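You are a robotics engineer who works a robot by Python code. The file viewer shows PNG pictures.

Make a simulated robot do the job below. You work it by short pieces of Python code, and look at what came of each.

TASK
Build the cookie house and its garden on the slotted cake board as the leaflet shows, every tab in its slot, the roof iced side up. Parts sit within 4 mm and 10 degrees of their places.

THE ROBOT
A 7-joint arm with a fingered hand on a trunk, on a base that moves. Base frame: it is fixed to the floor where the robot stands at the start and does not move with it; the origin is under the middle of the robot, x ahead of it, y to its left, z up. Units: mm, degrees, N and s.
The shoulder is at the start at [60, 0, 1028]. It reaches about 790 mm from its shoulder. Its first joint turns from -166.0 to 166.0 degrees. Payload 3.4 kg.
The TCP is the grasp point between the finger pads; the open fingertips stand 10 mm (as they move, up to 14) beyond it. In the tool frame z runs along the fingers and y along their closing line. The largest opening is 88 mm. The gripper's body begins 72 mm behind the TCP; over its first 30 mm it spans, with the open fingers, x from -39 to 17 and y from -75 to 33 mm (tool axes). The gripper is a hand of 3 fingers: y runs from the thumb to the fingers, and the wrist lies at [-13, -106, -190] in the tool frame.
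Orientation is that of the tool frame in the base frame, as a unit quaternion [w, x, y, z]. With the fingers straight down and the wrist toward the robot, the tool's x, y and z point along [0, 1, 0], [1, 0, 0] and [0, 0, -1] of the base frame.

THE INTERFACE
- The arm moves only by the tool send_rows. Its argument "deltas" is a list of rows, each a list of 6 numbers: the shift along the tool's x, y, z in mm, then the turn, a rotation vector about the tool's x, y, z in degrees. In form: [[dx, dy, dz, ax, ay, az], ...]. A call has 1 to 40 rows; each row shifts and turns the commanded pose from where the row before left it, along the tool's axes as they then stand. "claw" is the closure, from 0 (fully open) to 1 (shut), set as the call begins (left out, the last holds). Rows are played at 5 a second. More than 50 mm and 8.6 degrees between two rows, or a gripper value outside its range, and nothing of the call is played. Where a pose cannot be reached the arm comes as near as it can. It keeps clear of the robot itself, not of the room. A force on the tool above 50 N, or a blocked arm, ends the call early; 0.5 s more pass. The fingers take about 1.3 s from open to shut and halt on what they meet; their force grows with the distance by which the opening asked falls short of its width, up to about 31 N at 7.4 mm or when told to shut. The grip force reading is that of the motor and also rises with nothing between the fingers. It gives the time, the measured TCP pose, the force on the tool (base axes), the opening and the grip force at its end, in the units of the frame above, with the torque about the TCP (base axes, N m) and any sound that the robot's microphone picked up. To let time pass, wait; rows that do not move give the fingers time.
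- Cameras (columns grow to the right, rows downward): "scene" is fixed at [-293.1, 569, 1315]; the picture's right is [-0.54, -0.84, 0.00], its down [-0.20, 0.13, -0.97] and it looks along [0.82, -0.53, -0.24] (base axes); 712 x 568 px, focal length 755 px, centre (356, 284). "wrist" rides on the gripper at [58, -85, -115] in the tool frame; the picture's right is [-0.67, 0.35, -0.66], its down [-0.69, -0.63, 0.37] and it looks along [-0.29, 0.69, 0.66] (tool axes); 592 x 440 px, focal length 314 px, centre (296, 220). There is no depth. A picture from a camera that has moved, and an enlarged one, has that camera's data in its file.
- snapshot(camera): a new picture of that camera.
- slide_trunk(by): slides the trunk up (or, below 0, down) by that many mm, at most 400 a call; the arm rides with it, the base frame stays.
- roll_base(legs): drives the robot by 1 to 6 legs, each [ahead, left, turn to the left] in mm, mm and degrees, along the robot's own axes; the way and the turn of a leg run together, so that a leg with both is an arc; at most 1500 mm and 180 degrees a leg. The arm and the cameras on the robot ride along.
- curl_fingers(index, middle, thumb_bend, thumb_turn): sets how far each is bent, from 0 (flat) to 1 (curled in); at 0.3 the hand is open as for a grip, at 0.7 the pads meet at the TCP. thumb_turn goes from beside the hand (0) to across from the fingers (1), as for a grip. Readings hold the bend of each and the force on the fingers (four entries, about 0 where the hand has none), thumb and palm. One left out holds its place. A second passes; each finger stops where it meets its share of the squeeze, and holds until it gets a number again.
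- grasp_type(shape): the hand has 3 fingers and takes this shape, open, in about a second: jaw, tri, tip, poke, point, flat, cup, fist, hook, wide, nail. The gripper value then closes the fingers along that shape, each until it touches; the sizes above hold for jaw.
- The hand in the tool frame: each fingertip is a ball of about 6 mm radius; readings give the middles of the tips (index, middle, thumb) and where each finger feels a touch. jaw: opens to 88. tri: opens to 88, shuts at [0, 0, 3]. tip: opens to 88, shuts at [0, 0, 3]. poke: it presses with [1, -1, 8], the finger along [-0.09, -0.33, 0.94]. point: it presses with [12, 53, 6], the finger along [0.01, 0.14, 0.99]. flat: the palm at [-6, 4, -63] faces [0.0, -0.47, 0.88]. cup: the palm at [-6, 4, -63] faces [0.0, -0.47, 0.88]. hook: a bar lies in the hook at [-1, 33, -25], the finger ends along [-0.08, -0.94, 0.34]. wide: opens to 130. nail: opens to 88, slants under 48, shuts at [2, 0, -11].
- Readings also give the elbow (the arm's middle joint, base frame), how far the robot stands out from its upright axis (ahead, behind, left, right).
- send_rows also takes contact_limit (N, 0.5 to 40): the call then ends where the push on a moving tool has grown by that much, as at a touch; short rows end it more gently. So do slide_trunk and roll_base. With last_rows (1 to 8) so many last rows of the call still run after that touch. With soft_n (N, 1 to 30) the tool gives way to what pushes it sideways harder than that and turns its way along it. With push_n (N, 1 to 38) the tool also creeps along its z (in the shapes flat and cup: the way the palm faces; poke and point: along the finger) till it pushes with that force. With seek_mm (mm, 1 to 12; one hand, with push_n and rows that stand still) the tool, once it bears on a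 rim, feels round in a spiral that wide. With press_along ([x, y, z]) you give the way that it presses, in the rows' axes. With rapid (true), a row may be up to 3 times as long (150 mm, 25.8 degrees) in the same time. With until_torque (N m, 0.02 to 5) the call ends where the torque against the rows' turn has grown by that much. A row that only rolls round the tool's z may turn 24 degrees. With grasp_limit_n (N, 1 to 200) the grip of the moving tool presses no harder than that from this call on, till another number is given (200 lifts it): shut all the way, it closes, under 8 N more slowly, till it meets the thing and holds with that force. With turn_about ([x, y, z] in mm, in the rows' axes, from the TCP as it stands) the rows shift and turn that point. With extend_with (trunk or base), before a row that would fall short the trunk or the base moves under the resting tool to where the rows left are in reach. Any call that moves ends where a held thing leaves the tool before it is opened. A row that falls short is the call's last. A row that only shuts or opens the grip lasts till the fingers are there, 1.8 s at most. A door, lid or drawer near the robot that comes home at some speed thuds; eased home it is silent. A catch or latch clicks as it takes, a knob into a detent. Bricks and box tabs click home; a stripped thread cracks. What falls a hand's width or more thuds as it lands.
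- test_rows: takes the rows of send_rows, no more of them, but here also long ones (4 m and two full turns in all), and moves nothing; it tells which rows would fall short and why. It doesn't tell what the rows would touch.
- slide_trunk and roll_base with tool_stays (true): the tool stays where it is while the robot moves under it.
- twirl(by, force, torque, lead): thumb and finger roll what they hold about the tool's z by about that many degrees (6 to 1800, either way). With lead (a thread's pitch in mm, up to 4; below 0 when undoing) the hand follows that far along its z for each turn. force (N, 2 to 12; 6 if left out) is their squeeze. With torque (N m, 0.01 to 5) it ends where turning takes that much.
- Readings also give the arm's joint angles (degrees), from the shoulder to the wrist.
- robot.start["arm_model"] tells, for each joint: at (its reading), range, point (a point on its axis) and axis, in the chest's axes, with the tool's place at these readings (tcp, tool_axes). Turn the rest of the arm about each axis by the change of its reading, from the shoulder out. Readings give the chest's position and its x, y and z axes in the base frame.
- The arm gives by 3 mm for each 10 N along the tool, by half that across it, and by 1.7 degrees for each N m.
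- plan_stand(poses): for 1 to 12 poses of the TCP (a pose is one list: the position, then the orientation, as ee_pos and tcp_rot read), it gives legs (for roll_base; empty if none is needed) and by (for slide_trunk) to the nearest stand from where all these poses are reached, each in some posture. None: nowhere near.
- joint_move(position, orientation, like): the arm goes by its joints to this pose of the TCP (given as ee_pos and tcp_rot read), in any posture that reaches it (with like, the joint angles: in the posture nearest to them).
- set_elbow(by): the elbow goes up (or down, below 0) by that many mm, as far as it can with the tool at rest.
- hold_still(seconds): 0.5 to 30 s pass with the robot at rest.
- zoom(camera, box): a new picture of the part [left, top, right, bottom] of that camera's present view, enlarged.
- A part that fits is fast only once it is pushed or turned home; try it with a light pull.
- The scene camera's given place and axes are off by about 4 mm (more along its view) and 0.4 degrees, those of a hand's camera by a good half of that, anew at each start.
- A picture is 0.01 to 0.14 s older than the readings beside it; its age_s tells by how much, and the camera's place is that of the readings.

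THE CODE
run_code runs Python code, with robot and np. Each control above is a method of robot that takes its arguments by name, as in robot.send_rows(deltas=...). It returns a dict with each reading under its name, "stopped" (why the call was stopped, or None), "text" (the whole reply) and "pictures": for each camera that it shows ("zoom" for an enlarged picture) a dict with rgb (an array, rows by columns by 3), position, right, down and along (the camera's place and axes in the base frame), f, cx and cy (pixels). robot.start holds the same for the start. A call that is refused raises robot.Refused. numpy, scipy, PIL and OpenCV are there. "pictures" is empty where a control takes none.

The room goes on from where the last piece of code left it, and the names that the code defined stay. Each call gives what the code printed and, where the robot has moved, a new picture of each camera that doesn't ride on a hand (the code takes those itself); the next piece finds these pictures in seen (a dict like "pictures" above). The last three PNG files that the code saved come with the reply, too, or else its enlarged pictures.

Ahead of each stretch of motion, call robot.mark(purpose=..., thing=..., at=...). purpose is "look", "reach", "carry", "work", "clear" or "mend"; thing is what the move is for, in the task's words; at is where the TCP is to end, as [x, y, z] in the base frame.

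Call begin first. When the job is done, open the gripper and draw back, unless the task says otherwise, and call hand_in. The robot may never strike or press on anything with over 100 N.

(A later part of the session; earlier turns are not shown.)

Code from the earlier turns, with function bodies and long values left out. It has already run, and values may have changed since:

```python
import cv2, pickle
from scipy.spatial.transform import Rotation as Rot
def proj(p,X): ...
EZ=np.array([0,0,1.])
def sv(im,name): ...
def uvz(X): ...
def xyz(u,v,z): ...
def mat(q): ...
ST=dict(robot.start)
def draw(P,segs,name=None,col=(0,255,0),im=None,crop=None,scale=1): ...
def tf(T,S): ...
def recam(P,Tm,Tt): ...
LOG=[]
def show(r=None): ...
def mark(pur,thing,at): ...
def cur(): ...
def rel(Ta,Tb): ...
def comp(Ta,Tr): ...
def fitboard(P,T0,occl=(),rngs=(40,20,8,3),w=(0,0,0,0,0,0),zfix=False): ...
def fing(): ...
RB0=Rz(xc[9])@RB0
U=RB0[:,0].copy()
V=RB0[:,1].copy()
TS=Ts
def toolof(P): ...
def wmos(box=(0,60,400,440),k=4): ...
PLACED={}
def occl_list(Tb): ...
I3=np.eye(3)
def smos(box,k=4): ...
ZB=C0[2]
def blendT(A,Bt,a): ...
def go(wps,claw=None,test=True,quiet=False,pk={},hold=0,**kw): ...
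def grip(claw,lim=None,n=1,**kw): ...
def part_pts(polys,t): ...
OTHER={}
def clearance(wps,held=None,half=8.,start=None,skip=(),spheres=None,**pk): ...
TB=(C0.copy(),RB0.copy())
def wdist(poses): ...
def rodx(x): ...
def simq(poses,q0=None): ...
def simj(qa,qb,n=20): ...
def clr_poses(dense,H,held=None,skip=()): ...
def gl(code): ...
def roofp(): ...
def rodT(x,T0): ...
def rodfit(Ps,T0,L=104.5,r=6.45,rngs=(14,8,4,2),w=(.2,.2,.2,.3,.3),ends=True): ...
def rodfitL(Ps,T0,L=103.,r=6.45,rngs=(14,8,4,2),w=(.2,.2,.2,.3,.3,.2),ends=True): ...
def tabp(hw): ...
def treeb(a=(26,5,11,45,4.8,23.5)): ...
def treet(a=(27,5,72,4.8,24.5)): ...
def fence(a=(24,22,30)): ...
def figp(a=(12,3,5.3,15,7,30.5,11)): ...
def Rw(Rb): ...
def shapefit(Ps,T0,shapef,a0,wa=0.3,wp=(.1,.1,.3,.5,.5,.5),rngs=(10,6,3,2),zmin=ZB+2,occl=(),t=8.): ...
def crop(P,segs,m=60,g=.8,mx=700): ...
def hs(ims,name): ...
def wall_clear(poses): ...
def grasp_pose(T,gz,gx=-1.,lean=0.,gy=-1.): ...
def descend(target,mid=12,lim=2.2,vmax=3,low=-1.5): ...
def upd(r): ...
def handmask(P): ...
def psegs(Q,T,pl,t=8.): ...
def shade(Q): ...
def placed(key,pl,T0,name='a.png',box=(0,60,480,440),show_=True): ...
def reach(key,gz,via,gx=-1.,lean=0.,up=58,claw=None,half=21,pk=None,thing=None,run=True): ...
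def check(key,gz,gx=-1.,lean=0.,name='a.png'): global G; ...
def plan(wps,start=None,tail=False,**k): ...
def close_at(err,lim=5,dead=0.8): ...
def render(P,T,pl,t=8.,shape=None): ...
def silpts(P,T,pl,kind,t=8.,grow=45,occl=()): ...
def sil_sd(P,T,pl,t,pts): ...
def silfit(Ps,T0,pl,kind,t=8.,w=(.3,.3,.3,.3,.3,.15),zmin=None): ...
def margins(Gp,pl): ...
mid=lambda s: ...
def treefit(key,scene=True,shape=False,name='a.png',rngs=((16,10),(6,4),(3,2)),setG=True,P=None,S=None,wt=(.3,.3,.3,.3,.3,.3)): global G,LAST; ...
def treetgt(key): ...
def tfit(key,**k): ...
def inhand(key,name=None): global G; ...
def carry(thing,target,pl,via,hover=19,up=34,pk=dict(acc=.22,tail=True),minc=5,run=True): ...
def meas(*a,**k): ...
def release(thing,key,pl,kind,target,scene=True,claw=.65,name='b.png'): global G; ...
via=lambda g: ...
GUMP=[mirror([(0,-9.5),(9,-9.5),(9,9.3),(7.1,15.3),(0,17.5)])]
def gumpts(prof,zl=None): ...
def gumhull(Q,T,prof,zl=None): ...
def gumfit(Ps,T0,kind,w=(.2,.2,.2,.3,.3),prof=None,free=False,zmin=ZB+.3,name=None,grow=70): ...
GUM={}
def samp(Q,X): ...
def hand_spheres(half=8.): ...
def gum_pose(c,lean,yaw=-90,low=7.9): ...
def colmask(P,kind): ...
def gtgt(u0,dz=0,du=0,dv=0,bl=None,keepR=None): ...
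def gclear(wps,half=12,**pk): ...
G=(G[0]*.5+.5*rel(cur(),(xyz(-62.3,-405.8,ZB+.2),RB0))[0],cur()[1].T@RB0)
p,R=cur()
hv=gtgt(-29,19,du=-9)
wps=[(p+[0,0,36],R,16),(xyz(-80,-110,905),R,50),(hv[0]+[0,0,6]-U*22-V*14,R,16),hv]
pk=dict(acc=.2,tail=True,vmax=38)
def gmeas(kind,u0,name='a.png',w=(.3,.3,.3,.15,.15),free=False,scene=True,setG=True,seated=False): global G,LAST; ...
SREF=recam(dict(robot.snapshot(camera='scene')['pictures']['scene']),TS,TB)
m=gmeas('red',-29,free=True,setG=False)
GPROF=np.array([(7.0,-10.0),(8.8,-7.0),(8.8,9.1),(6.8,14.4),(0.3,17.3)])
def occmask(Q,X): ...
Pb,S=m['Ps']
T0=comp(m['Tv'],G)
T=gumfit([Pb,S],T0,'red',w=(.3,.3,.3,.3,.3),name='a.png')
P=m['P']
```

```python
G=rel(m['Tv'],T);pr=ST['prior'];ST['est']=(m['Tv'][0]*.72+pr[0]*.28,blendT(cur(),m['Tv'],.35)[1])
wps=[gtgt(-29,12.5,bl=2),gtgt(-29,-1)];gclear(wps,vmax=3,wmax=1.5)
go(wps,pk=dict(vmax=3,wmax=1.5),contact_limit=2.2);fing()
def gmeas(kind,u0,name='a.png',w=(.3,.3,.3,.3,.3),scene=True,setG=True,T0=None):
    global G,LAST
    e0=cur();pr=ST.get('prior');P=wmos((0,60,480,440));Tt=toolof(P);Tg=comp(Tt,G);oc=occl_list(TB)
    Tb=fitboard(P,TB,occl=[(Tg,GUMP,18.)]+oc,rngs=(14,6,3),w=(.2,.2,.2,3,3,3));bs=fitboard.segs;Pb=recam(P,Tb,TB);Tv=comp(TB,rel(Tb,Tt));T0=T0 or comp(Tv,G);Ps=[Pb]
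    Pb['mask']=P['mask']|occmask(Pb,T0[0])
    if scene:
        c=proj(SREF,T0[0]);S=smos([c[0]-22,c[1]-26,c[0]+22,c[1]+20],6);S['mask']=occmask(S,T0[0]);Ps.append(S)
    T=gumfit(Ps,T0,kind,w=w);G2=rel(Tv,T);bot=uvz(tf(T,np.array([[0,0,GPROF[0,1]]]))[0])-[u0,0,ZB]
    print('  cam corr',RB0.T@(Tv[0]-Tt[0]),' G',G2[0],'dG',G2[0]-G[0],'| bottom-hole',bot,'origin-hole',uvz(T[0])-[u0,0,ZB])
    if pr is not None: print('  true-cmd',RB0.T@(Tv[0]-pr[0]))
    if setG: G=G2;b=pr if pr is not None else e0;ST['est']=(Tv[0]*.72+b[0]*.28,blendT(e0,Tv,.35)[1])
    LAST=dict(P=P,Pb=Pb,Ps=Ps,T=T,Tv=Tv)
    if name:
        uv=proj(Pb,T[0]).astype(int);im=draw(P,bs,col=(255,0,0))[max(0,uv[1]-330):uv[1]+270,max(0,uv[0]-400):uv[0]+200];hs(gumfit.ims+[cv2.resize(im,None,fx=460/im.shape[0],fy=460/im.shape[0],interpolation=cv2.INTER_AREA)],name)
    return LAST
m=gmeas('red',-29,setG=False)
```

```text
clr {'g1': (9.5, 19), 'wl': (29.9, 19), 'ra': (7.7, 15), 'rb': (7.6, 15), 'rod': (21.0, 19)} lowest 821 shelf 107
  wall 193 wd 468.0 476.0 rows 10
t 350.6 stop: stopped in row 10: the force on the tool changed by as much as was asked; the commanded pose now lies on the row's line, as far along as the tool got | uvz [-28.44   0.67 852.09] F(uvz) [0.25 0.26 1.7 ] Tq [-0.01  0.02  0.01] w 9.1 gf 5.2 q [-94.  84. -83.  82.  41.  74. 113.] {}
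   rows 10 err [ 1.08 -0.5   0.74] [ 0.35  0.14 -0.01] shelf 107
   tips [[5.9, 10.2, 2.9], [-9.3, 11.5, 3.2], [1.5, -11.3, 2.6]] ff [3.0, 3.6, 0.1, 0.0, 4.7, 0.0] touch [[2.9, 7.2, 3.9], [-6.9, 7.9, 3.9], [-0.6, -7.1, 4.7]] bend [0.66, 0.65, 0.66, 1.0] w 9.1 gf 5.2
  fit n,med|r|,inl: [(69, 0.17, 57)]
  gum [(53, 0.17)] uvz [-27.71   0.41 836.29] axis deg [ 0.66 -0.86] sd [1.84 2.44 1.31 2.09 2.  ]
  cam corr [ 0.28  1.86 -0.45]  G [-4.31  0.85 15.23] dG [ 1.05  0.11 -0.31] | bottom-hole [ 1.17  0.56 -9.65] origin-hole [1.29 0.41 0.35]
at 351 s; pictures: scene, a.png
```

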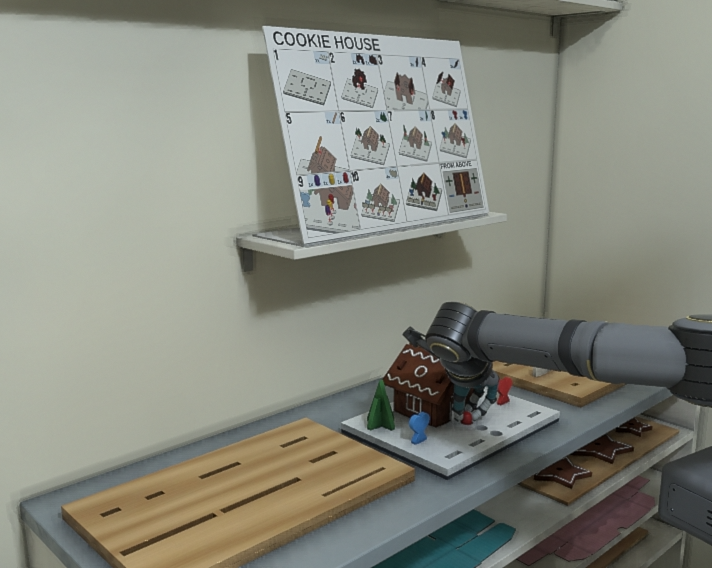

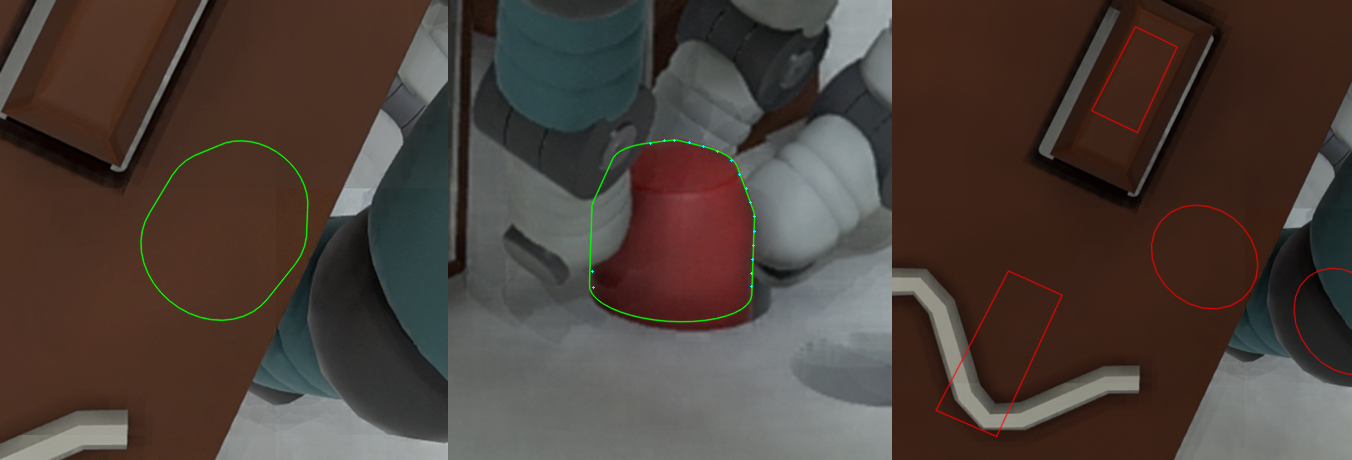

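```python
p,R=cur();mark('clear','red gumdrop',p-R[:,2]*35);grip(0.66)
m=gmeas('red',-29,setG=False,T0=(xyz(-29,0,ZB),RB0),w=(1,1,.3,1,1),name='b.png')
PLACED['gred']=((np.array([-29.,0,0]),I3),GUMP,18.)
YW,LN=-88,4
g=gum_pose(GUM['gyel'][0],LN,YW,low=9.6);p,R=cur();pk=dict(acc=.22,tail=True)
wps=[(p-R[:,2]*34-U*4,R,14),(xyz(-84,-110,912),blendT((p,R),g,.4)[1],50),(g[0]+[0,0,42]+V*25,g[1],20),(g[0]+[0,0,21],g[1])]
c=clearance(wps,half=22,**pk);ps=plan(wps,**pk);print(simq(ps)[::3].round(0),wall_clear(ps),ST['elbow']);assert c>2
mark('reach','yellow gumdrop',g[0]);go(wps,pk=pk)
P=wmos((100,150,400,440))
T=gumfit([P],GUM['gyel'],'yellow',w=(.1,.1,3,5,5),name='a.png')
```

```text
t 351.9 stop: None | uvz [-28.47   0.6  852.03] F(uvz) [-0.16 -0.78 -0.1 ] Tq [-0.01 -0.02 -0.01] w 27.4 gf 0.0 q [-95.  84. -83.  82.  41.  74. 113.] {}
   tips [[5.6, 21.4, 3.3], [-9.2, 21.8, 3.2], [0.6, -22.5, 4.0]] ff [0.0, 0.0, 0.0, 0.0, 0.0, 0.0] touch None bend [0.56, 0.56, 0.58, 1.0] w 27.4 gf 0.0
  fit n,med|r|,inl: [(64, 0.21, 49)]
  gum [(84, 0.7)] uvz [-28.34   0.26 836.39] axis deg [0.24 0.13] sd [0.61 0.79 0.44 0.93 0.91]
  cam corr [ 0.35  1.97 -0.32]  G [-4.64  0.76 14.67] dG [ 0.73  0.02 -0.87] | bottom-hole [ 0.62  0.23 -9.55] origin-hole [0.66 0.26 0.45]
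  clearance (hand,part) {'g1': (9.5, 99.0), 'wl': (24.9, 99.0), 'ra': (9.7, 99.0), 'rb': (8.7, 99.0), 'rod': (22.0, 99.0), 'gred': (5.0, 99.0), 'gyel': (13.7, 99.0), 'gpur': (21.1, 99.0)} shelf 100 rows 20
[[ -95.   84.  -83.   83.   41.   74.  113.    0.]
 [-100.   80.  -86.   90.   39.   74.  109.    0.]
 [-103.   73.  -89.  107.   37.   66.   93.    0.]
 [ -91.   65.  -89.  117.   36.   52.   74.    0.]
 [ -68.   58.  -83.  114.   36.   41.   56.    0.]
 [ -45.   56.  -75.  103.   36.   38.   43.    0.]
 [ -37.   58.  -71.  100.   38.   35.   40.    0.]] 74.60108237754201 [137.9, -150.0, 1050.7]
t 356.5 stop: None | uvz [ -62.98 -462.29  874.73] F(uvz) [-0.31 -0.55 -0.5 ] Tq [0.02 0.03 0.02] w 27.5 gf 0.1 q [-38.  57. -71. 100.  36.  35.  42.] {}
   rows 20 err [-1.61  1.03  4.22] [-0.53  0.2  -0.14] shelf 100
  gum [(89, 0.49)] uvz [ -62.6  -461.44  836.17] axis deg [-0.05  0.02] sd [0.12 0.24 0.33 0.2  0.19]
at 356 s; pictures: scene, b.png, a.png
```

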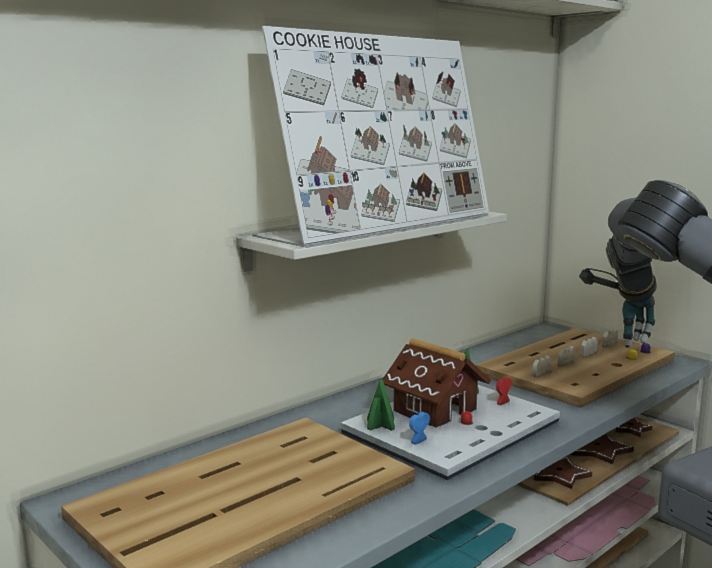

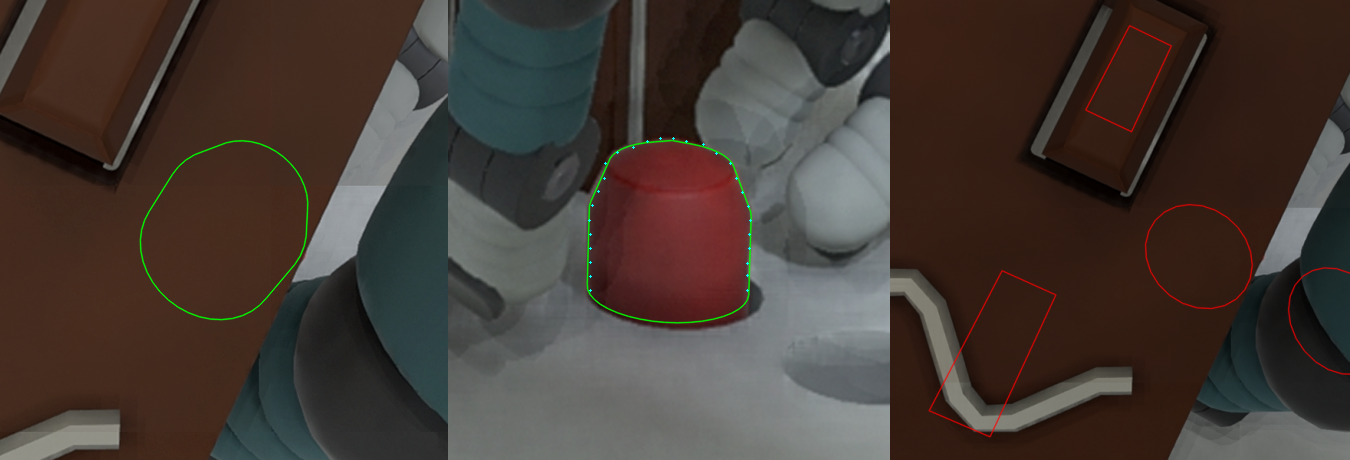

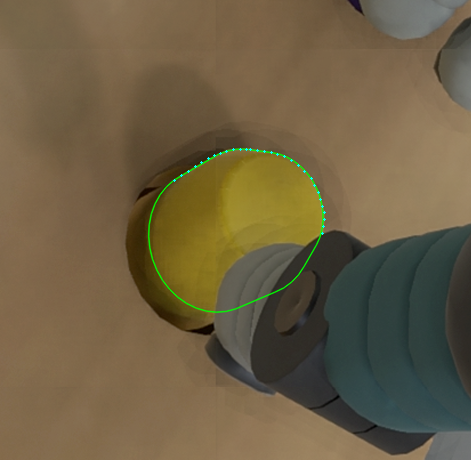

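```python
_go=go
def go(wps,pk={},**kw):
    p0,R0=cur();poses=plan(wps,**pk);r=_go(wps,pk=pk,**kw)
    pm,Rm=LOG[-1]['camtool'];pm=(pm+np.array(ST['ee_pos'],float))/2;Rm=Rot.from_matrix(np.array([Rm,mat(ST['tcp_rot'])])).mean().as_matrix()
    if r['stopped']:
        i=int(np.argmin([np.linalg.norm(a-pm) for a,b in poses]));ST['est']=(pm,blendT(poses[i],(pm,Rm),.2)[1])
    else:
        pc,Rc=poses[-1];D=pc-p0;e=pm-pc;wm=Rot.from_matrix(Rm@Rc.T).as_rotvec();L=np.linalg.norm(D)
        # least squares for the commanded frame's turn: reading sd .3 deg, prior .3 deg, landing sd 1.3 mm
        K=-np.array([[0,-D[2],D[1]],[D[2],0,-D[0]],[-D[1],D[0],0]]);s=np.radians(.3)
        w=np.linalg.lstsq(np.r_[K/1.3,np.eye(3)/s,np.eye(3)/s],np.r_[e/1.3,wm/s,np.zeros(3)],rcond=None)[0]
        if L<100: w*=.5
        ST['prior']=(pc+K@w,Rot.from_rotvec(w).as_matrix()@Rc);ST['est']=(pc+K@w+.45*(e-K@w),ST['prior'][1])
    return r
ST['est']=(toolof(P)[0]*.5+np.array(ST['ee_pos'])*.5-[0,0,.3],blendT(ST['prior'],toolof(P),.85)[1])
def gpick(kind,c,name='a.png'):
    g=gum_pose(c,LN,YW,low=9.6)
    go([(g[0]+[0,0,9],g[1],3),(g[0]-[0,0,.8],g[1])],pk=dict(vmax=4,wmax=2),contact_limit=2.0,quiet=True);show();fing()
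    P=wmos((100,150,400,440));T=gumfit([P],(c,RB0),kind,w=(.3,.3,3,5,5),name=name)
    g=gum_pose(T[0],LN,YW,low=9.6);e=RB0.T@(g[0]-toolof(P)[0]);print('  to go',e);gpick.T=T;return e
e=gpick('yellow',xyz(-62.5,-461.6,ZB+.2))
```

```text
t 358.5 stop: None | uvz [ -61.26 -463.22  849.  ] F(uvz) [ 1.06 -0.31  1.  ] Tq [-0.01  0.04  0.01] w 27.5 gf 0.0 q [-36.  59. -67. 100.  38.  32.  42.] {}
   tips [[5.6, 21.4, 3.3], [-9.2, 21.8, 3.2], [0.6, -22.5, 4.0]] ff [0.0, 1.0, 0.1, 0.1, 0.0, 0.0] touch [None, [-12.9, 19.3, 9.9], None] bend [0.56, 0.56, 0.58, 1.0] w 27.5 gf 0.0
  gum [(114, 0.51)] uvz [ -62.88 -461.47  836.38] axis deg [-0.08  0.02] sd [0.15 0.28 0.32 0.2  0.2 ]
  to go [-0.99  0.25 -0.24]
at 358 s; pictures: scene, a.png
```

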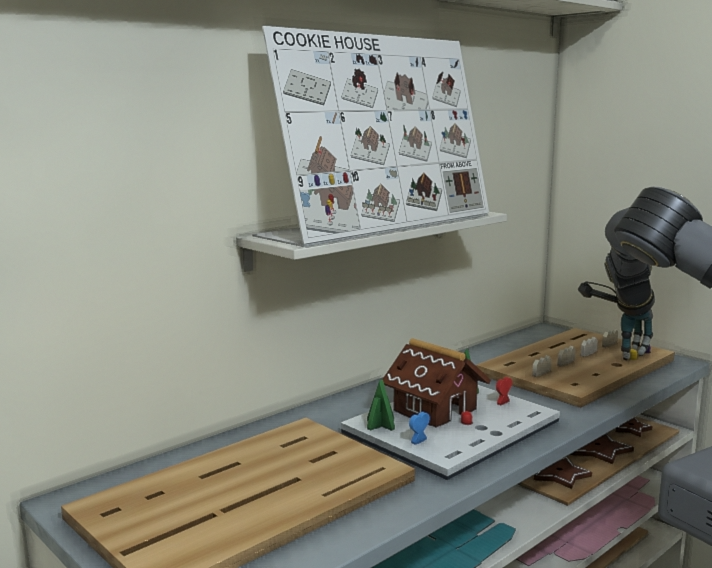

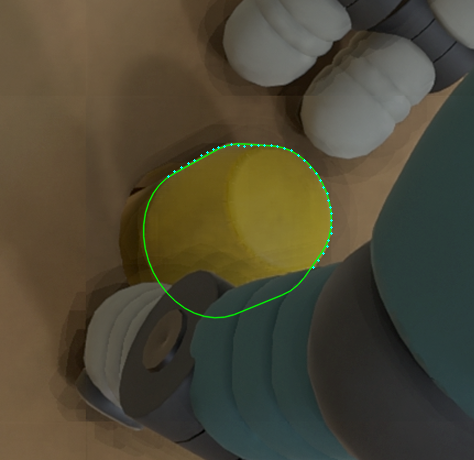

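```python
def gcarry(key,kind,thing,u0,e):
    global G
    e0=cur();close_at([e[0]*.8,e[1]*.8,0.4]);ST['est']=(cur()[0],blendT(e0,cur(),.2)[1]);OTHER.pop(key)
    P=wmos((100,150,400,440));T=gumfit([P],gpick.T,kind,w=(.5,.5,3,1,1),name='b.png');G=rel(toolof(P),T);print(G[0])
    p,R=cur();hv=gtgt(u0,18)
    wps=[(p+[0,0,38],R,16),(xyz(-82,-110,903),R,50),(hv[0]+[0,0,16]-U*(6 if u0>-70 else 0)-V*16,R,16),hv];pk=dict(acc=.2,tail=True,vmax=38)
    gclear(wps,**pk);return wps,pk
wps,pk=gcarry('gyel','yellow','yellow gumdrop',-56,e)
```

```text
t 359.9 stop: None | uvz [ -61.33 -463.77  849.26] F(uvz) [ 0.18 -0.14  1.  ] Tq [-0.01  0.    0.02] w 9.2 gf 5.4 q [-36.  59. -67. 100.  38.  32.  42.] {}
   tips [[5.3, 6.0, 3.9], [-9.2, 9.5, 3.4], [0.5, -16.3, 3.3]] ff [2.6, 2.3, 0.0, 0.0, 4.6, 0.1] touch [[2.7, 4.0, 4.0], [-8.8, 6.2, 3.6], [-0.4, -11.2, 2.8]] bend [0.68, 0.67, 0.62, 1.0] w 9.2 gf 5.4
  gum [(94, 0.36)] uvz [ -64.   -462.22  836.47] axis deg [-0.54 -0.1 ] sd [0.16 0.31 0.32 0.89 0.68]
[-3.29 -1.45 13.34]
  clr {'g1': (29.3, 83), 'ra': (15.0, 83), 'rb': (22.4, 83), 'rod': (22.4, 83), 'gred': (8.0, 83), 'gpur': (22.1, 0)} lowest 823 shelf 101
  wall 74 wd 372.0 481.0 rows 21
at 360 s; pictures: scene, b.png
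```

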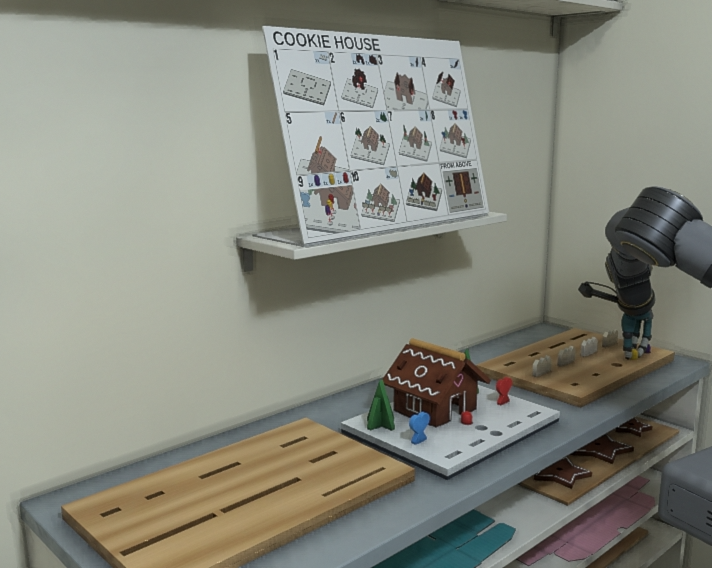

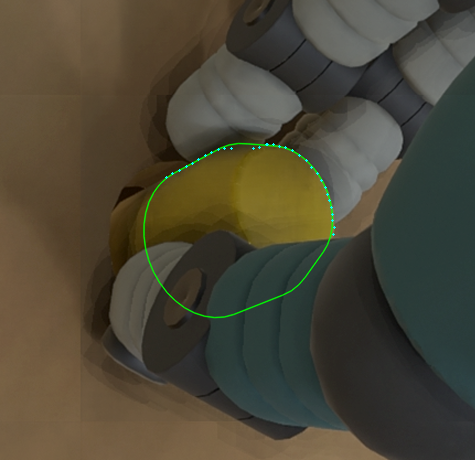

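```python
mark('carry','yellow gumdrop',gtgt(-56)[0]);go(wps,pk=pk);fing()
m=gmeas('yellow',-56)
```

```text
t 364.5 stop: None | uvz [-55.43  -0.51 868.32] F(uvz) [-0.55 -0.2   0.8 ] Tq [-0.02  0.   -0.01] w 8.3 gf 4.6 q [-92.  75. -79.  81.  35.  80.  97.] {}
   rows 21 err [-1.93  0.79  0.85] [ 0.04 -0.31  0.24] shelf 102
   tips [[5.5, 6.2, 3.6], [-9.2, 9.5, 3.4], [0.5, -16.3, 3.3]] ff [3.4, 2.7, 0.0, 0.0, 5.4, 0.1] touch [[2.7, 3.8, 3.5], [-7.7, 5.1, 2.5], [-1.0, -11.0, 2.7]] bend [0.69, 0.67, 0.63, 1.0] w 8.3 gf 4.6
  fit n,med|r|,inl: [(74, 0.08, 66)]
  gum [(127, 0.93), (106, 0.78)] uvz [-58.54   3.36 856.48] axis deg [ 0.62 -8.64] sd [0.06 0.1  0.1  0.71 0.5 ]
  cam corr [ 0.26  0.93 -0.25]  G [-3.08 -4.03 11.62] dG [ 0.22 -2.59 -1.72] | bottom-hole [-2.65  4.86 10.65] origin-hole [-2.54  3.36 20.53]
  true-cmd [-1.02  0.75  0.24]
at 365 s; pictures: scene, a.png
```

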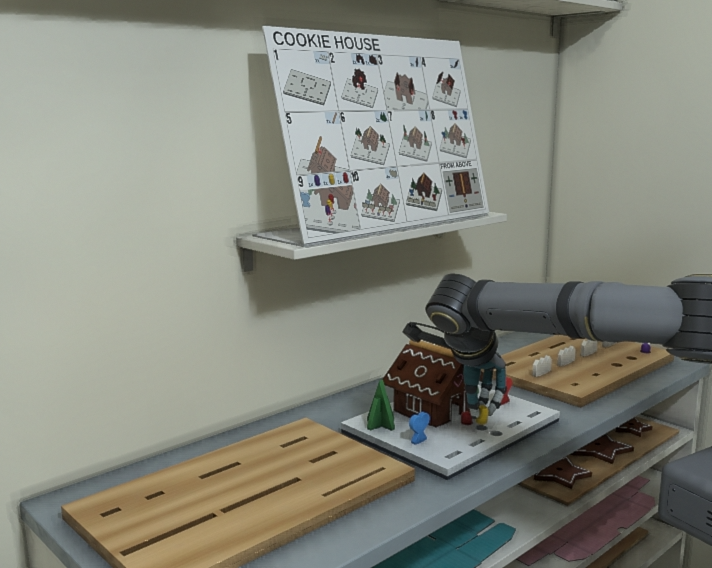

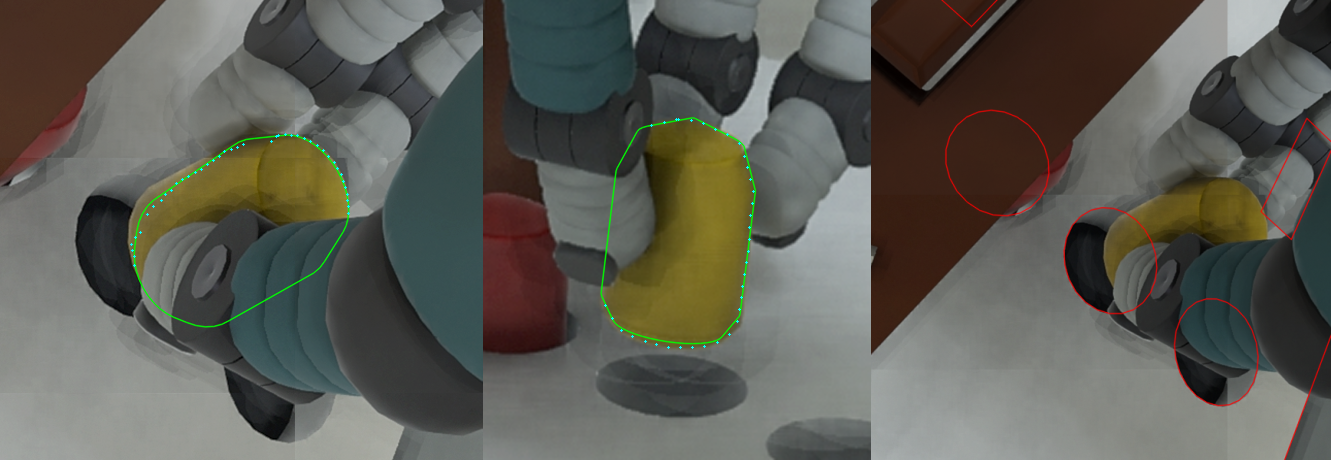

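```python
_colmask=colmask
def colmask(P,kind):
    if kind!='yellow2': return _colmask(P,kind)
    im=cv2.GaussianBlur(P['rgb'].astype(np.float32),(0,0),1.1);r,g,b=im[...,0]+1,im[...,1]+1,im[...,2]+1
    return cv2.morphologyEx(((r>1.42*b)&(g>1.32*b)&(g>.75*r)).astype(np.uint8),cv2.MORPH_OPEN,np.ones((3,3),np.uint8))>0
T=gumfit(m['Ps'],m['T'],'yellow2',w=(.1,.1,.1,.1,.1),name='a.png');print(rel(m['Tv'],T)[0],uvz(tf(T,np.array([[0,0,-10.]]))[0]))
```

```text
gum [(148, 0.86), (116, 1.49)] uvz [-57.94   2.42 855.75] axis deg [-4.58 -8.72] sd [0.05 0.11 0.12 0.76 0.54]
[-2.56 -3.08 12.39] [-57.14   3.94 845.89]
at 365 s; pictures: a.png
```

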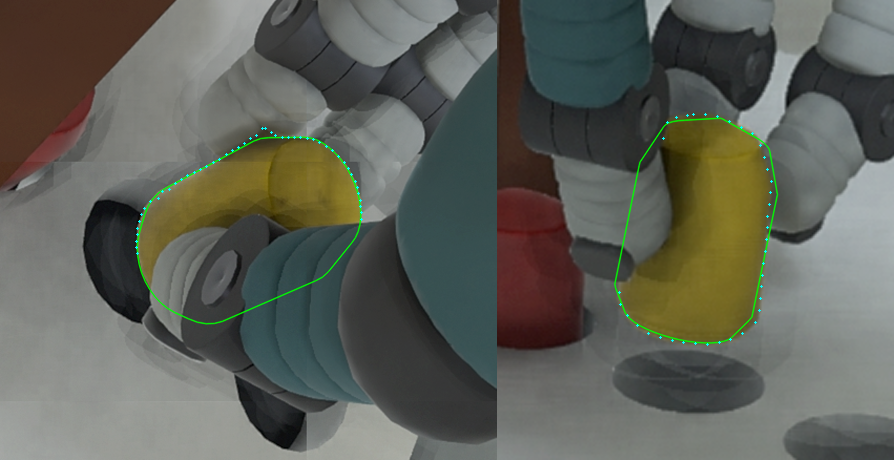

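```python
Pb,S=m['Ps'];Pb2=dict(Pb);mk=Pb['mask'].copy().astype(np.uint8)
p_,R_=m['Tv'];c=proj(Pb,p_+R_@np.array([4,4.5,1.]));cv2.circle(mk,(int(c[0]),int(c[1])),30,1,-1);Pb2['mask']=mk>0
im=Pb['rgb'].copy();Pb2['rgb']=im
T=gumfit([Pb2,S],m['T'],'yellow2',w=(.1,.1,.1,.1,.1),name='a.png',free=True);print(gumfit.prof.round(1).tolist(),rel(m['Tv'],T)[0],uvz(tf(T,np.array([[0,0,-10.]]))[0]))
T2=gumfit([S],T,'yellow2',w=(.3,.3,.3,.1,.1),free=True,name='b.png');print(gumfit.prof.round(1).tolist())
```

```text
gum [(127, 0.51), (112, 0.22)] uvz [-57.97   2.56 856.05] axis deg [-0.58 -3.9 ] sd [0.05 0.17 0.91 0.92 0.48]
[[7.1, -10.4], [8.9, -8.2], [8.9, 10.1], [7.0, 14.7], [0.3, 17.5]] [-2.56 -3.22 12.08] [-57.87   3.24 846.07]
  gum [(121, 0.25)] uvz [-58.1    2.1  856.81] axis deg [-8.78  4.68] sd [1.82 2.5  1.59 3.44 2.41]
[[8.8, -9.9], [8.3, -7.0], [8.3, 9.2], [6.3, 14.5], [0.3, 17.3]]
at 365 s; pictures: a.png, b.png
```

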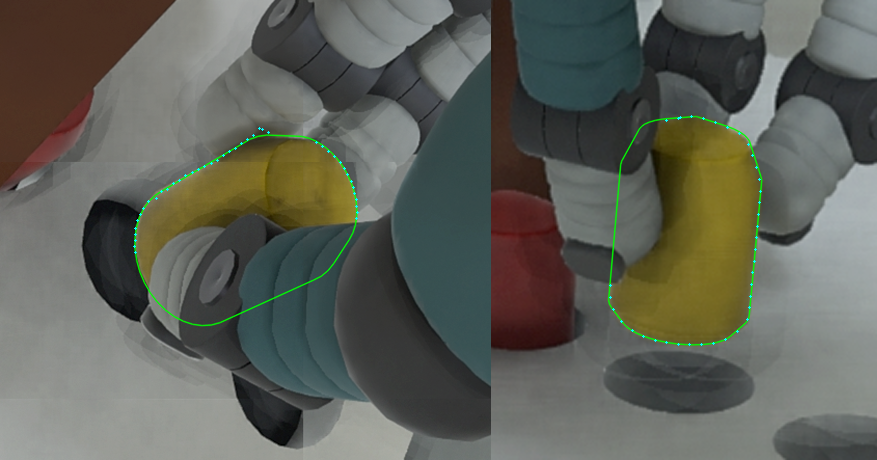

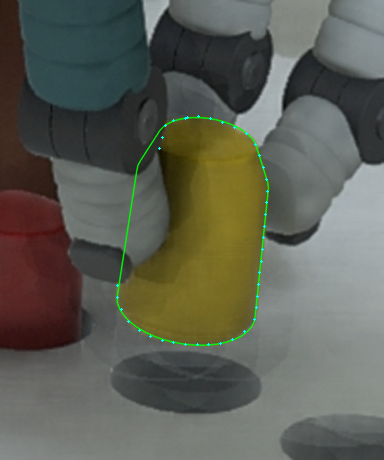

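```python
GPROF=np.array([[7.1,-10.4],[8.9,-8.2],[8.9,9.8],[7.0,14.6],[0.3,17.4]])
G=rel(m['Tv'],T)
wps=[gtgt(-56,13,bl=2),gtgt(-56,-1)];gclear(wps,vmax=3,wmax=1.5)
go(wps,pk=dict(vmax=3,wmax=1.5),contact_limit=2.2,quiet=True);show();fing()
m=gmeas('yellow2',-56,setG=False)
```

```text
clr {'g1': (28.0, 35), 'ra': (13.4, 24), 'rb': (18.5, 22), 'rod': (20.8, 15), 'gred': (4.9, 35)} lowest 821 shelf 111
  wall 191 wd 480.0 487.0 rows 9
t 367.0 stop: stopped in row 9: the force on the tool changed by as much as was asked; the commanded pose now lies on the row's line, as far along as the tool got | uvz [-53.91  -1.04 849.76] F(uvz) [0.72 1.08 1.6 ] Tq [ 0.    0.   -0.01] w 8.3 gf 5.1 q [-90.  78. -77.  78.  34.  80.  99.] {}
   tips [[5.5, 6.2, 3.6], [-9.2, 9.5, 3.4], [0.8, -15.0, 2.5]] ff [3.6, 2.8, 0.0, 0.0, 7.0, 0.0] touch [[2.8, 3.7, 3.9], [-6.4, 6.5, 3.1], [0.1, -13.1, 3.8]] bend [0.69, 0.67, 0.62, 1.0] w 8.3 gf 5.1
  fit n,med|r|,inl: [(58, 0.1, 47)]
  gum [(102, 0.29), (57, 0.26)] uvz [-56.09   0.84 837.15] axis deg [-0.16  1.4 ] sd [0.09 0.16 0.11 1.11 0.76]
  cam corr [ 0.03 -0.08 -0.93]  G [-2.74 -2.99 11.84] dG [-0.17  0.23 -0.24] | bottom-hole [-0.06  0.59 -9.19] origin-hole [-0.09  0.84  1.2 ]
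at 367 s; pictures: scene, a.png
```

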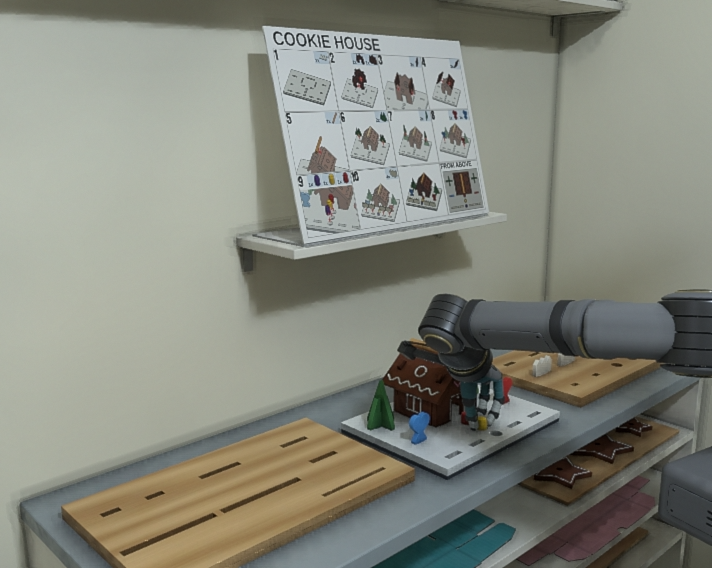

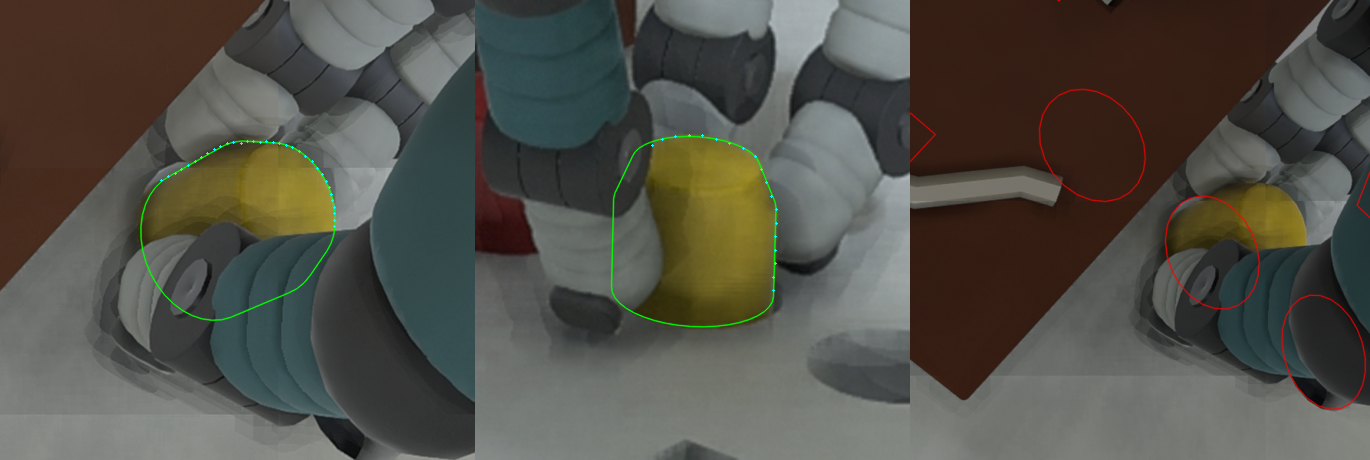

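```python
p,R=cur();mark('clear','yellow gumdrop',p+[0,0,32])
d=R.T@np.array([0,0,1.5]);upd(robot.send_rows(deltas=[[*d,0,0,0],[0]*6,[0]*6],claw=0.66));ST['prior']=None;ST['est']=(cur()[0],blendT((p,R),cur(),.2)[1]);show();fing()
m=gmeas('yellow2',-56,setG=False,T0=(xyz(-56,0,ZB),RB0),w=(1,1,.3,1,1),name='b.png')
PLACED['gyel']=((np.array([-56.,0,0]),I3),GUMP,18.)
YW,LN=-80,2
g=gum_pose(GUM['gpur'][0],LN,YW,low=9.6);p,R=cur();pk=dict(acc=.22,tail=True)
wps=[(p+[0,0,32]-U*4,R,14),(xyz(-84,-110,908),blendT((p,R),g,.4)[1],50),(g[0]+[0,0,38]+V*25,g[1],20),(g[0]+[0,0,21],g[1])]
c=clearance(wps,half=22,**pk);ps=plan(wps,**pk);print(simq(ps)[::3].round(0),wall_clear(ps),ST['elbow']);assert c>2 and wall_clear(ps)>15
mark('reach','purple gumdrop',g[0]);go(wps,pk=pk)
P=wmos((100,150,400,440))
T=gumfit([P],GUM['gpur'],'purple',w=(.1,.1,3,5,5),name='a.png')
```

```text
t 368.1 stop: None | uvz [-53.59  -2.32 851.3 ] F(uvz) [ 0.06 -0.22 -0.2 ] Tq [-0.04  0.05 -0.03] w 25.8 gf 0.1 q [-90.  78. -77.  78.  34.  81.  99.] {}
   tips [[4.5, 20.2, 4.3], [-9.4, 19.7, 3.7], [-1.3, -23.5, 3.6]] ff [0.1, 0.1, 0.1, 0.0, 0.0, 0.0] touch None bend [0.57, 0.57, 0.59, 1.0] w 25.8 gf 0.1
  fit n,med|r|,inl: [(58, 0.13, 48)]
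  gum [(132, 0.41), (87, 1.01)] uvz [-55.64  -1.1  836.4 ] axis deg [ 0.25 -0.3 ] sd [0.08 0.13 0.09 0.77 0.55]
  cam corr [ 0.07 -0.02 -1.37]  G [-2.02 -2.94 13.76] dG [0.55 0.28 1.68] | bottom-hole [ 0.31 -1.04 -9.94] origin-hole [ 0.36 -1.1   0.46]
  clearance (hand,part) {'ra': (13.1, 99.0), 'rb': (18.4, 99.0), 'rod': (21.2, 99.0), 'gred': (12.2, 99.0), 'gyel': (3.4, 99.0), 'gpur': (13.3, 99.0)} shelf 105 rows 21
[[-91.  78. -78.  79.  34.  81.  99.   0.]
 [-93.  74. -81.  83.  32.  81.  95.   0.]
 [-97.  68. -85. 103.  30.  68.  82.   0.]
 [-87.  61. -86. 114.  30.  51.  66.   0.]
 [-66.  54. -80. 114.  31.  38.  50.   0.]
 [-38.  51. -69. 103.  33.  32.  34.   0.]
 [-24.  53. -62.  94.  35.  30.  28.   0.]] 20.933375350263873 [159.8, -151.4, 1075.7]
t 372.6 stop: None | uvz [ -60.05 -515.94  872.02] F(uvz) [ 0.37  0.84 -0.2 ] Tq [-0.02 -0.02  0.03] w 28.1 gf 0.1 q [-22.  53. -61.  93.  33.  30.  29.] {}
   rows 21 err [1.43 1.34 1.83] [0.11 0.1  0.1 ] shelf 105
  gum [(76, 0.62)] uvz [ -62.43 -515.52  835.99] axis deg [ 0.05 -0.02] sd [0.13 0.26 0.33 0.2  0.2 ]
at 373 s; pictures: scene, b.png, a.png
```

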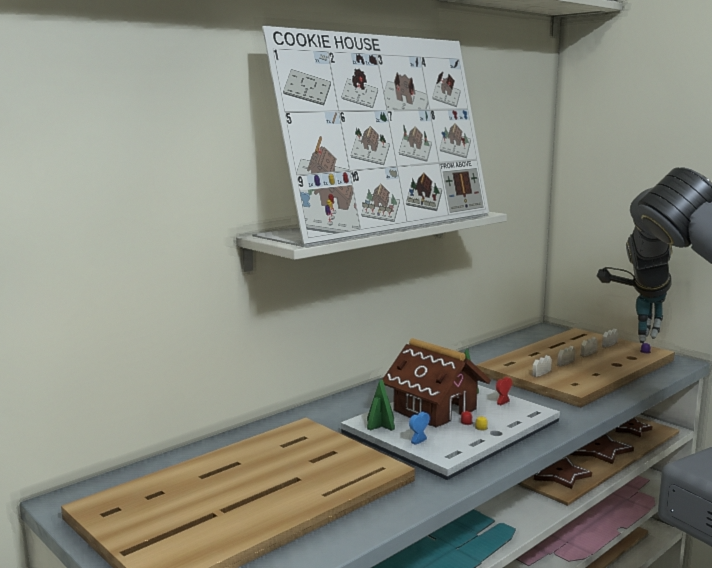

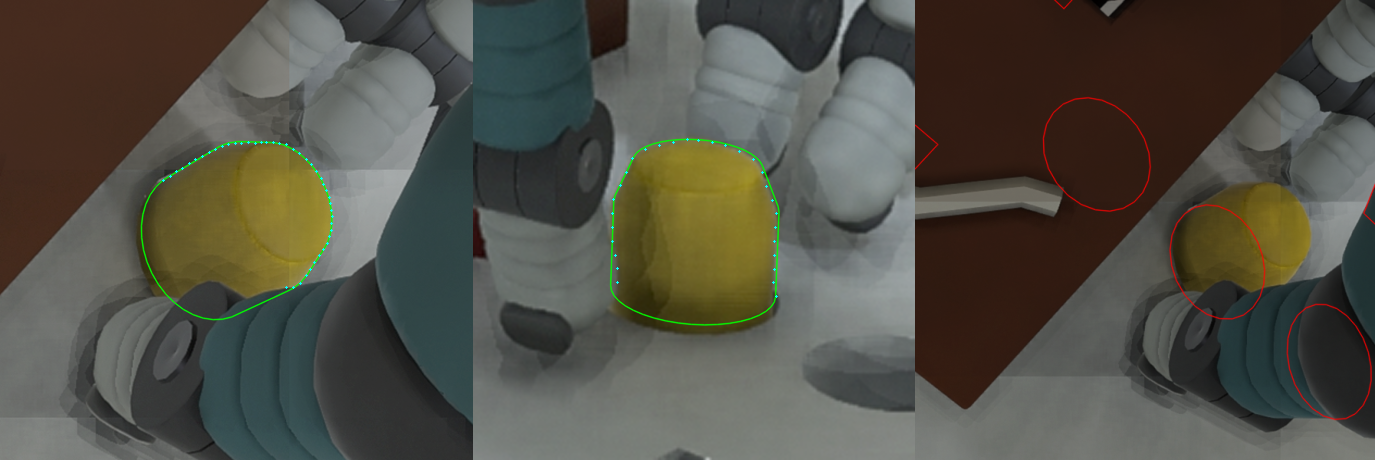

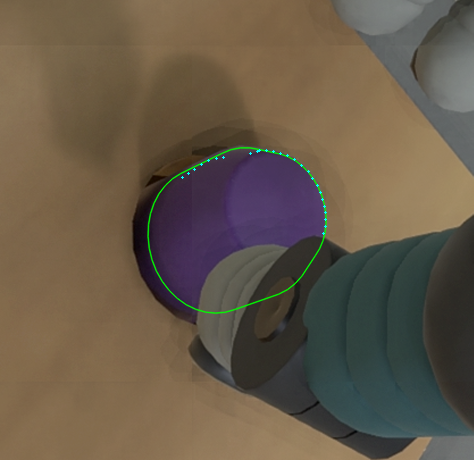

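```python
e=gpick('purple',xyz(-62.4,-515.8,ZB+.2))
```

```text
t 374.9 stop: stopped in row 8: the force on the tool changed by as much as was asked; the commanded pose now lies on the row's line, as far along as the tool got | uvz [ -62.38 -517.72  848.69] F(uvz) [-0.06 -0.8   0.9 ] Tq [-0.02  0.01 -0.03] w 28.6 gf 0.0 q [-21.  55. -58.  94.  34.  27.  29.] {}
   tips [[4.5, 20.2, 4.3], [-9.4, 21.1, 3.2], [0.1, -22.2, 2.3]] ff [0.0, 1.3, 0.0, 0.1, 0.1, 0.0] touch [None, [-13.1, 20.9, 9.9], None] bend [0.56, 0.56, 0.57, 1.0] w 28.6 gf 0.0
  gum [(105, 0.39)] uvz [ -64.04 -515.43  835.96] axis deg [ 0.03 -0.02] sd [0.13 0.29 0.32 0.2  0.2 ]
  to go [ 0.45  1.66 -0.31]
at 375 s; pictures: scene, a.png
```

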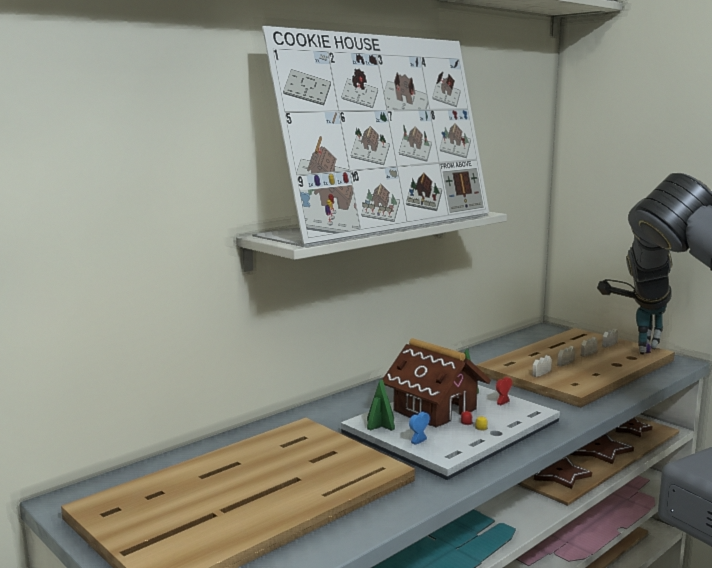

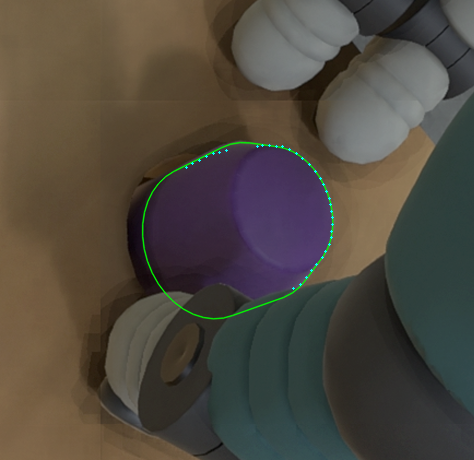

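```python
wps,pk=gcarry('gpur','purple','purple gumdrop',-83,e)
ps=plan(wps,**pk);assert wall_clear(ps)>12
mark('carry','purple gumdrop',gtgt(-83)[0]);go(wps,pk=pk);fing()
m=gmeas('purple',-83,w=(.2,.2,.2,.15,.15))
```

```text
t 376.9 stop: None | uvz [ -62.04 -516.87  849.35] F(uvz) [-0.18  1.67  0.  ] Tq [ 0.    0.02 -0.01] w 7.8 gf 4.4 q [-21.  54. -58.  94.  34.  27.  29.] {}
   tips [[4.9, 8.6, 3.8], [-9.7, 11.0, 2.9], [-1.6, -15.2, 2.8]] ff [4.1, 0.8, 0.0, 0.0, 4.7, 0.0] touch [[2.5, 5.4, 3.9], [-6.2, 6.5, 2.7], [-0.9, -10.2, 3.0]] bend [0.65, 0.66, 0.66, 1.0] w 7.8 gf 4.4
  gum [(82, 0.52)] uvz [ -63.3  -515.87  835.89] axis deg [ 0.82 -0.63] sd [0.18 0.33 0.32 0.96 0.92]
[-1.32 -1.4  13.61]
  clr {'gyel': (8.0, 91)} lowest 823 shelf 109
  wall 21 wd 363.0 447.0 rows 23
t 381.8 stop: None | uvz [-80.53  -0.9  868.14] F(uvz) [-0.37  0.18 -0.1 ] Tq [-0.01  0.   -0.01] w 8.2 gf 5.1 q [-99.  70. -77.  91.  31.  72.  92.] {}
   rows 23 err [1.58 0.19 0.52] [ 0.25  0.11 -0.05] shelf 109
   tips [[6.1, 8.6, 3.6], [-9.7, 11.0, 2.9], [-1.1, -13.9, 2.8]] ff [5.1, 1.0, 0.0, 0.1, 5.7, 0.0] touch [[4.1, 6.1, 4.3], [-6.9, 7.1, 3.6], [-2.0, -9.8, 3.2]] bend [0.66, 0.66, 0.66, 1.0] w 8.2 gf 5.1
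  fit n,med|r|,inl: [(129, 0.26, 105)]
  gum [(155, 0.7), (101, 0.45)] uvz [-82.23   0.61 855.5 ] axis deg [ 3.54 -1.45] sd [0.05 0.1  0.1  0.52 0.39]
  cam corr [-0.08  0.15  0.79]  G [-1.35 -1.69 12.91] dG [-0.03 -0.29 -0.71] | bottom-hole [0.13 0.87 9.18] origin-hole [ 0.77  0.61 19.55]
  true-cmd [-0.29  0.22  0.13]
at 382 s; pictures: scene, b.png, a.png
```

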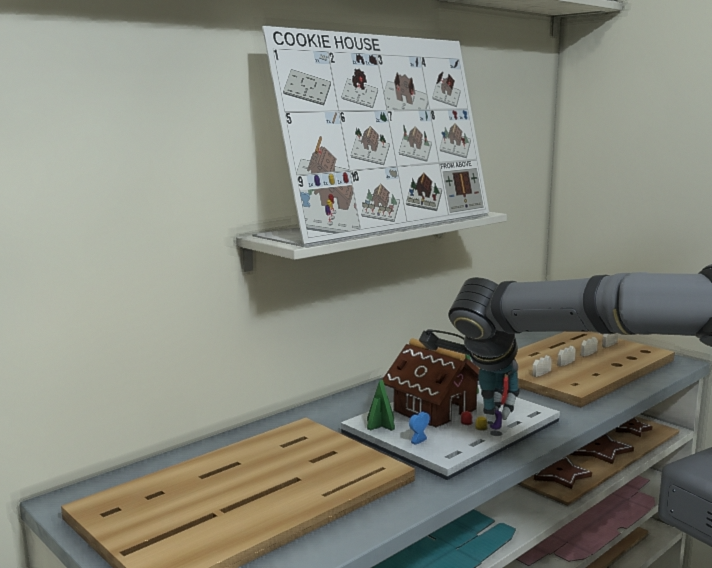

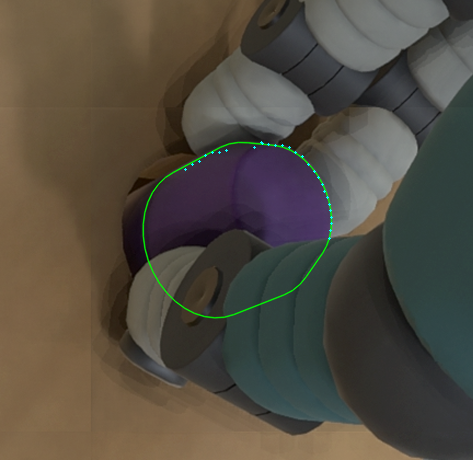

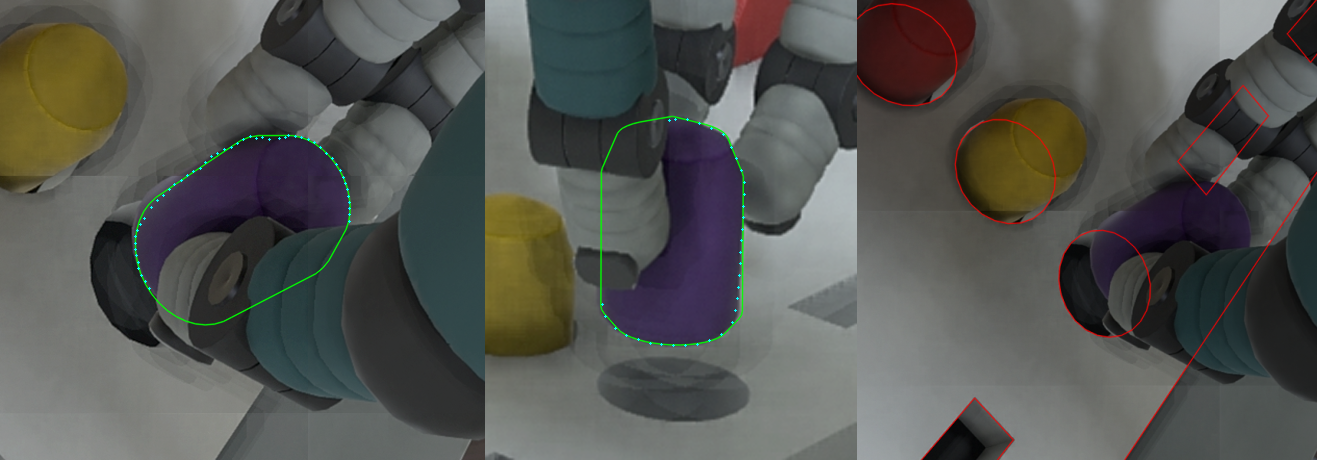

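```python
wps=[gtgt(-83,13,bl=2),gtgt(-83,-1)];gclear(wps,vmax=3,wmax=1.5)
go(wps,pk=dict(vmax=3,wmax=1.5),contact_limit=2.2,quiet=True);show();fing()
m=gmeas('purple',-83,setG=False)
```

```text
clr {'gyel': (4.2, 35)} lowest 821 shelf 136
  wall 230 wd 440.0 447.0 rows 9
t 384.4 stop: stopped in row 9: the force on the tool changed by as much as was asked; the commanded pose now lies on the row's line, as far along as the tool got | uvz [-82.72  -0.38 850.08] F(uvz) [0.59 0.39 0.5 ] Tq [0.01 0.05 0.  ] w 9.9 gf 4.3 q [-102.   73.  -76.   94.   32.   68.   95.] {}
   tips [[6.1, 8.6, 3.6], [-9.7, 11.0, 2.9], [-0.5, -13.9, 2.3]] ff [5.2, 1.8, 0.0, 0.1, 6.3, 0.1] touch [[3.8, 6.7, 4.1], [-7.3, 7.0, 3.3], [-1.0, -10.2, 2.1]] bend [0.66, 0.66, 0.63, 1.0] w 9.9 gf 4.3
  fit n,med|r|,inl: [(98, 0.15, 83)]
  gum [(111, 0.88), (43, 0.37)] uvz [-83.73   0.69 836.69] axis deg [ 3.9  -2.63] sd [0.08 0.24 0.16 1.53 0.62]
  cam corr [-0.1  -0.1  -1.63]  G [-1.97 -2.22 11.81] dG [-0.63 -0.52 -1.09] | bottom-hole [-1.43  1.17 -9.62] origin-hole [-0.73  0.69  0.74]
at 384 s; pictures: scene, a.png
```

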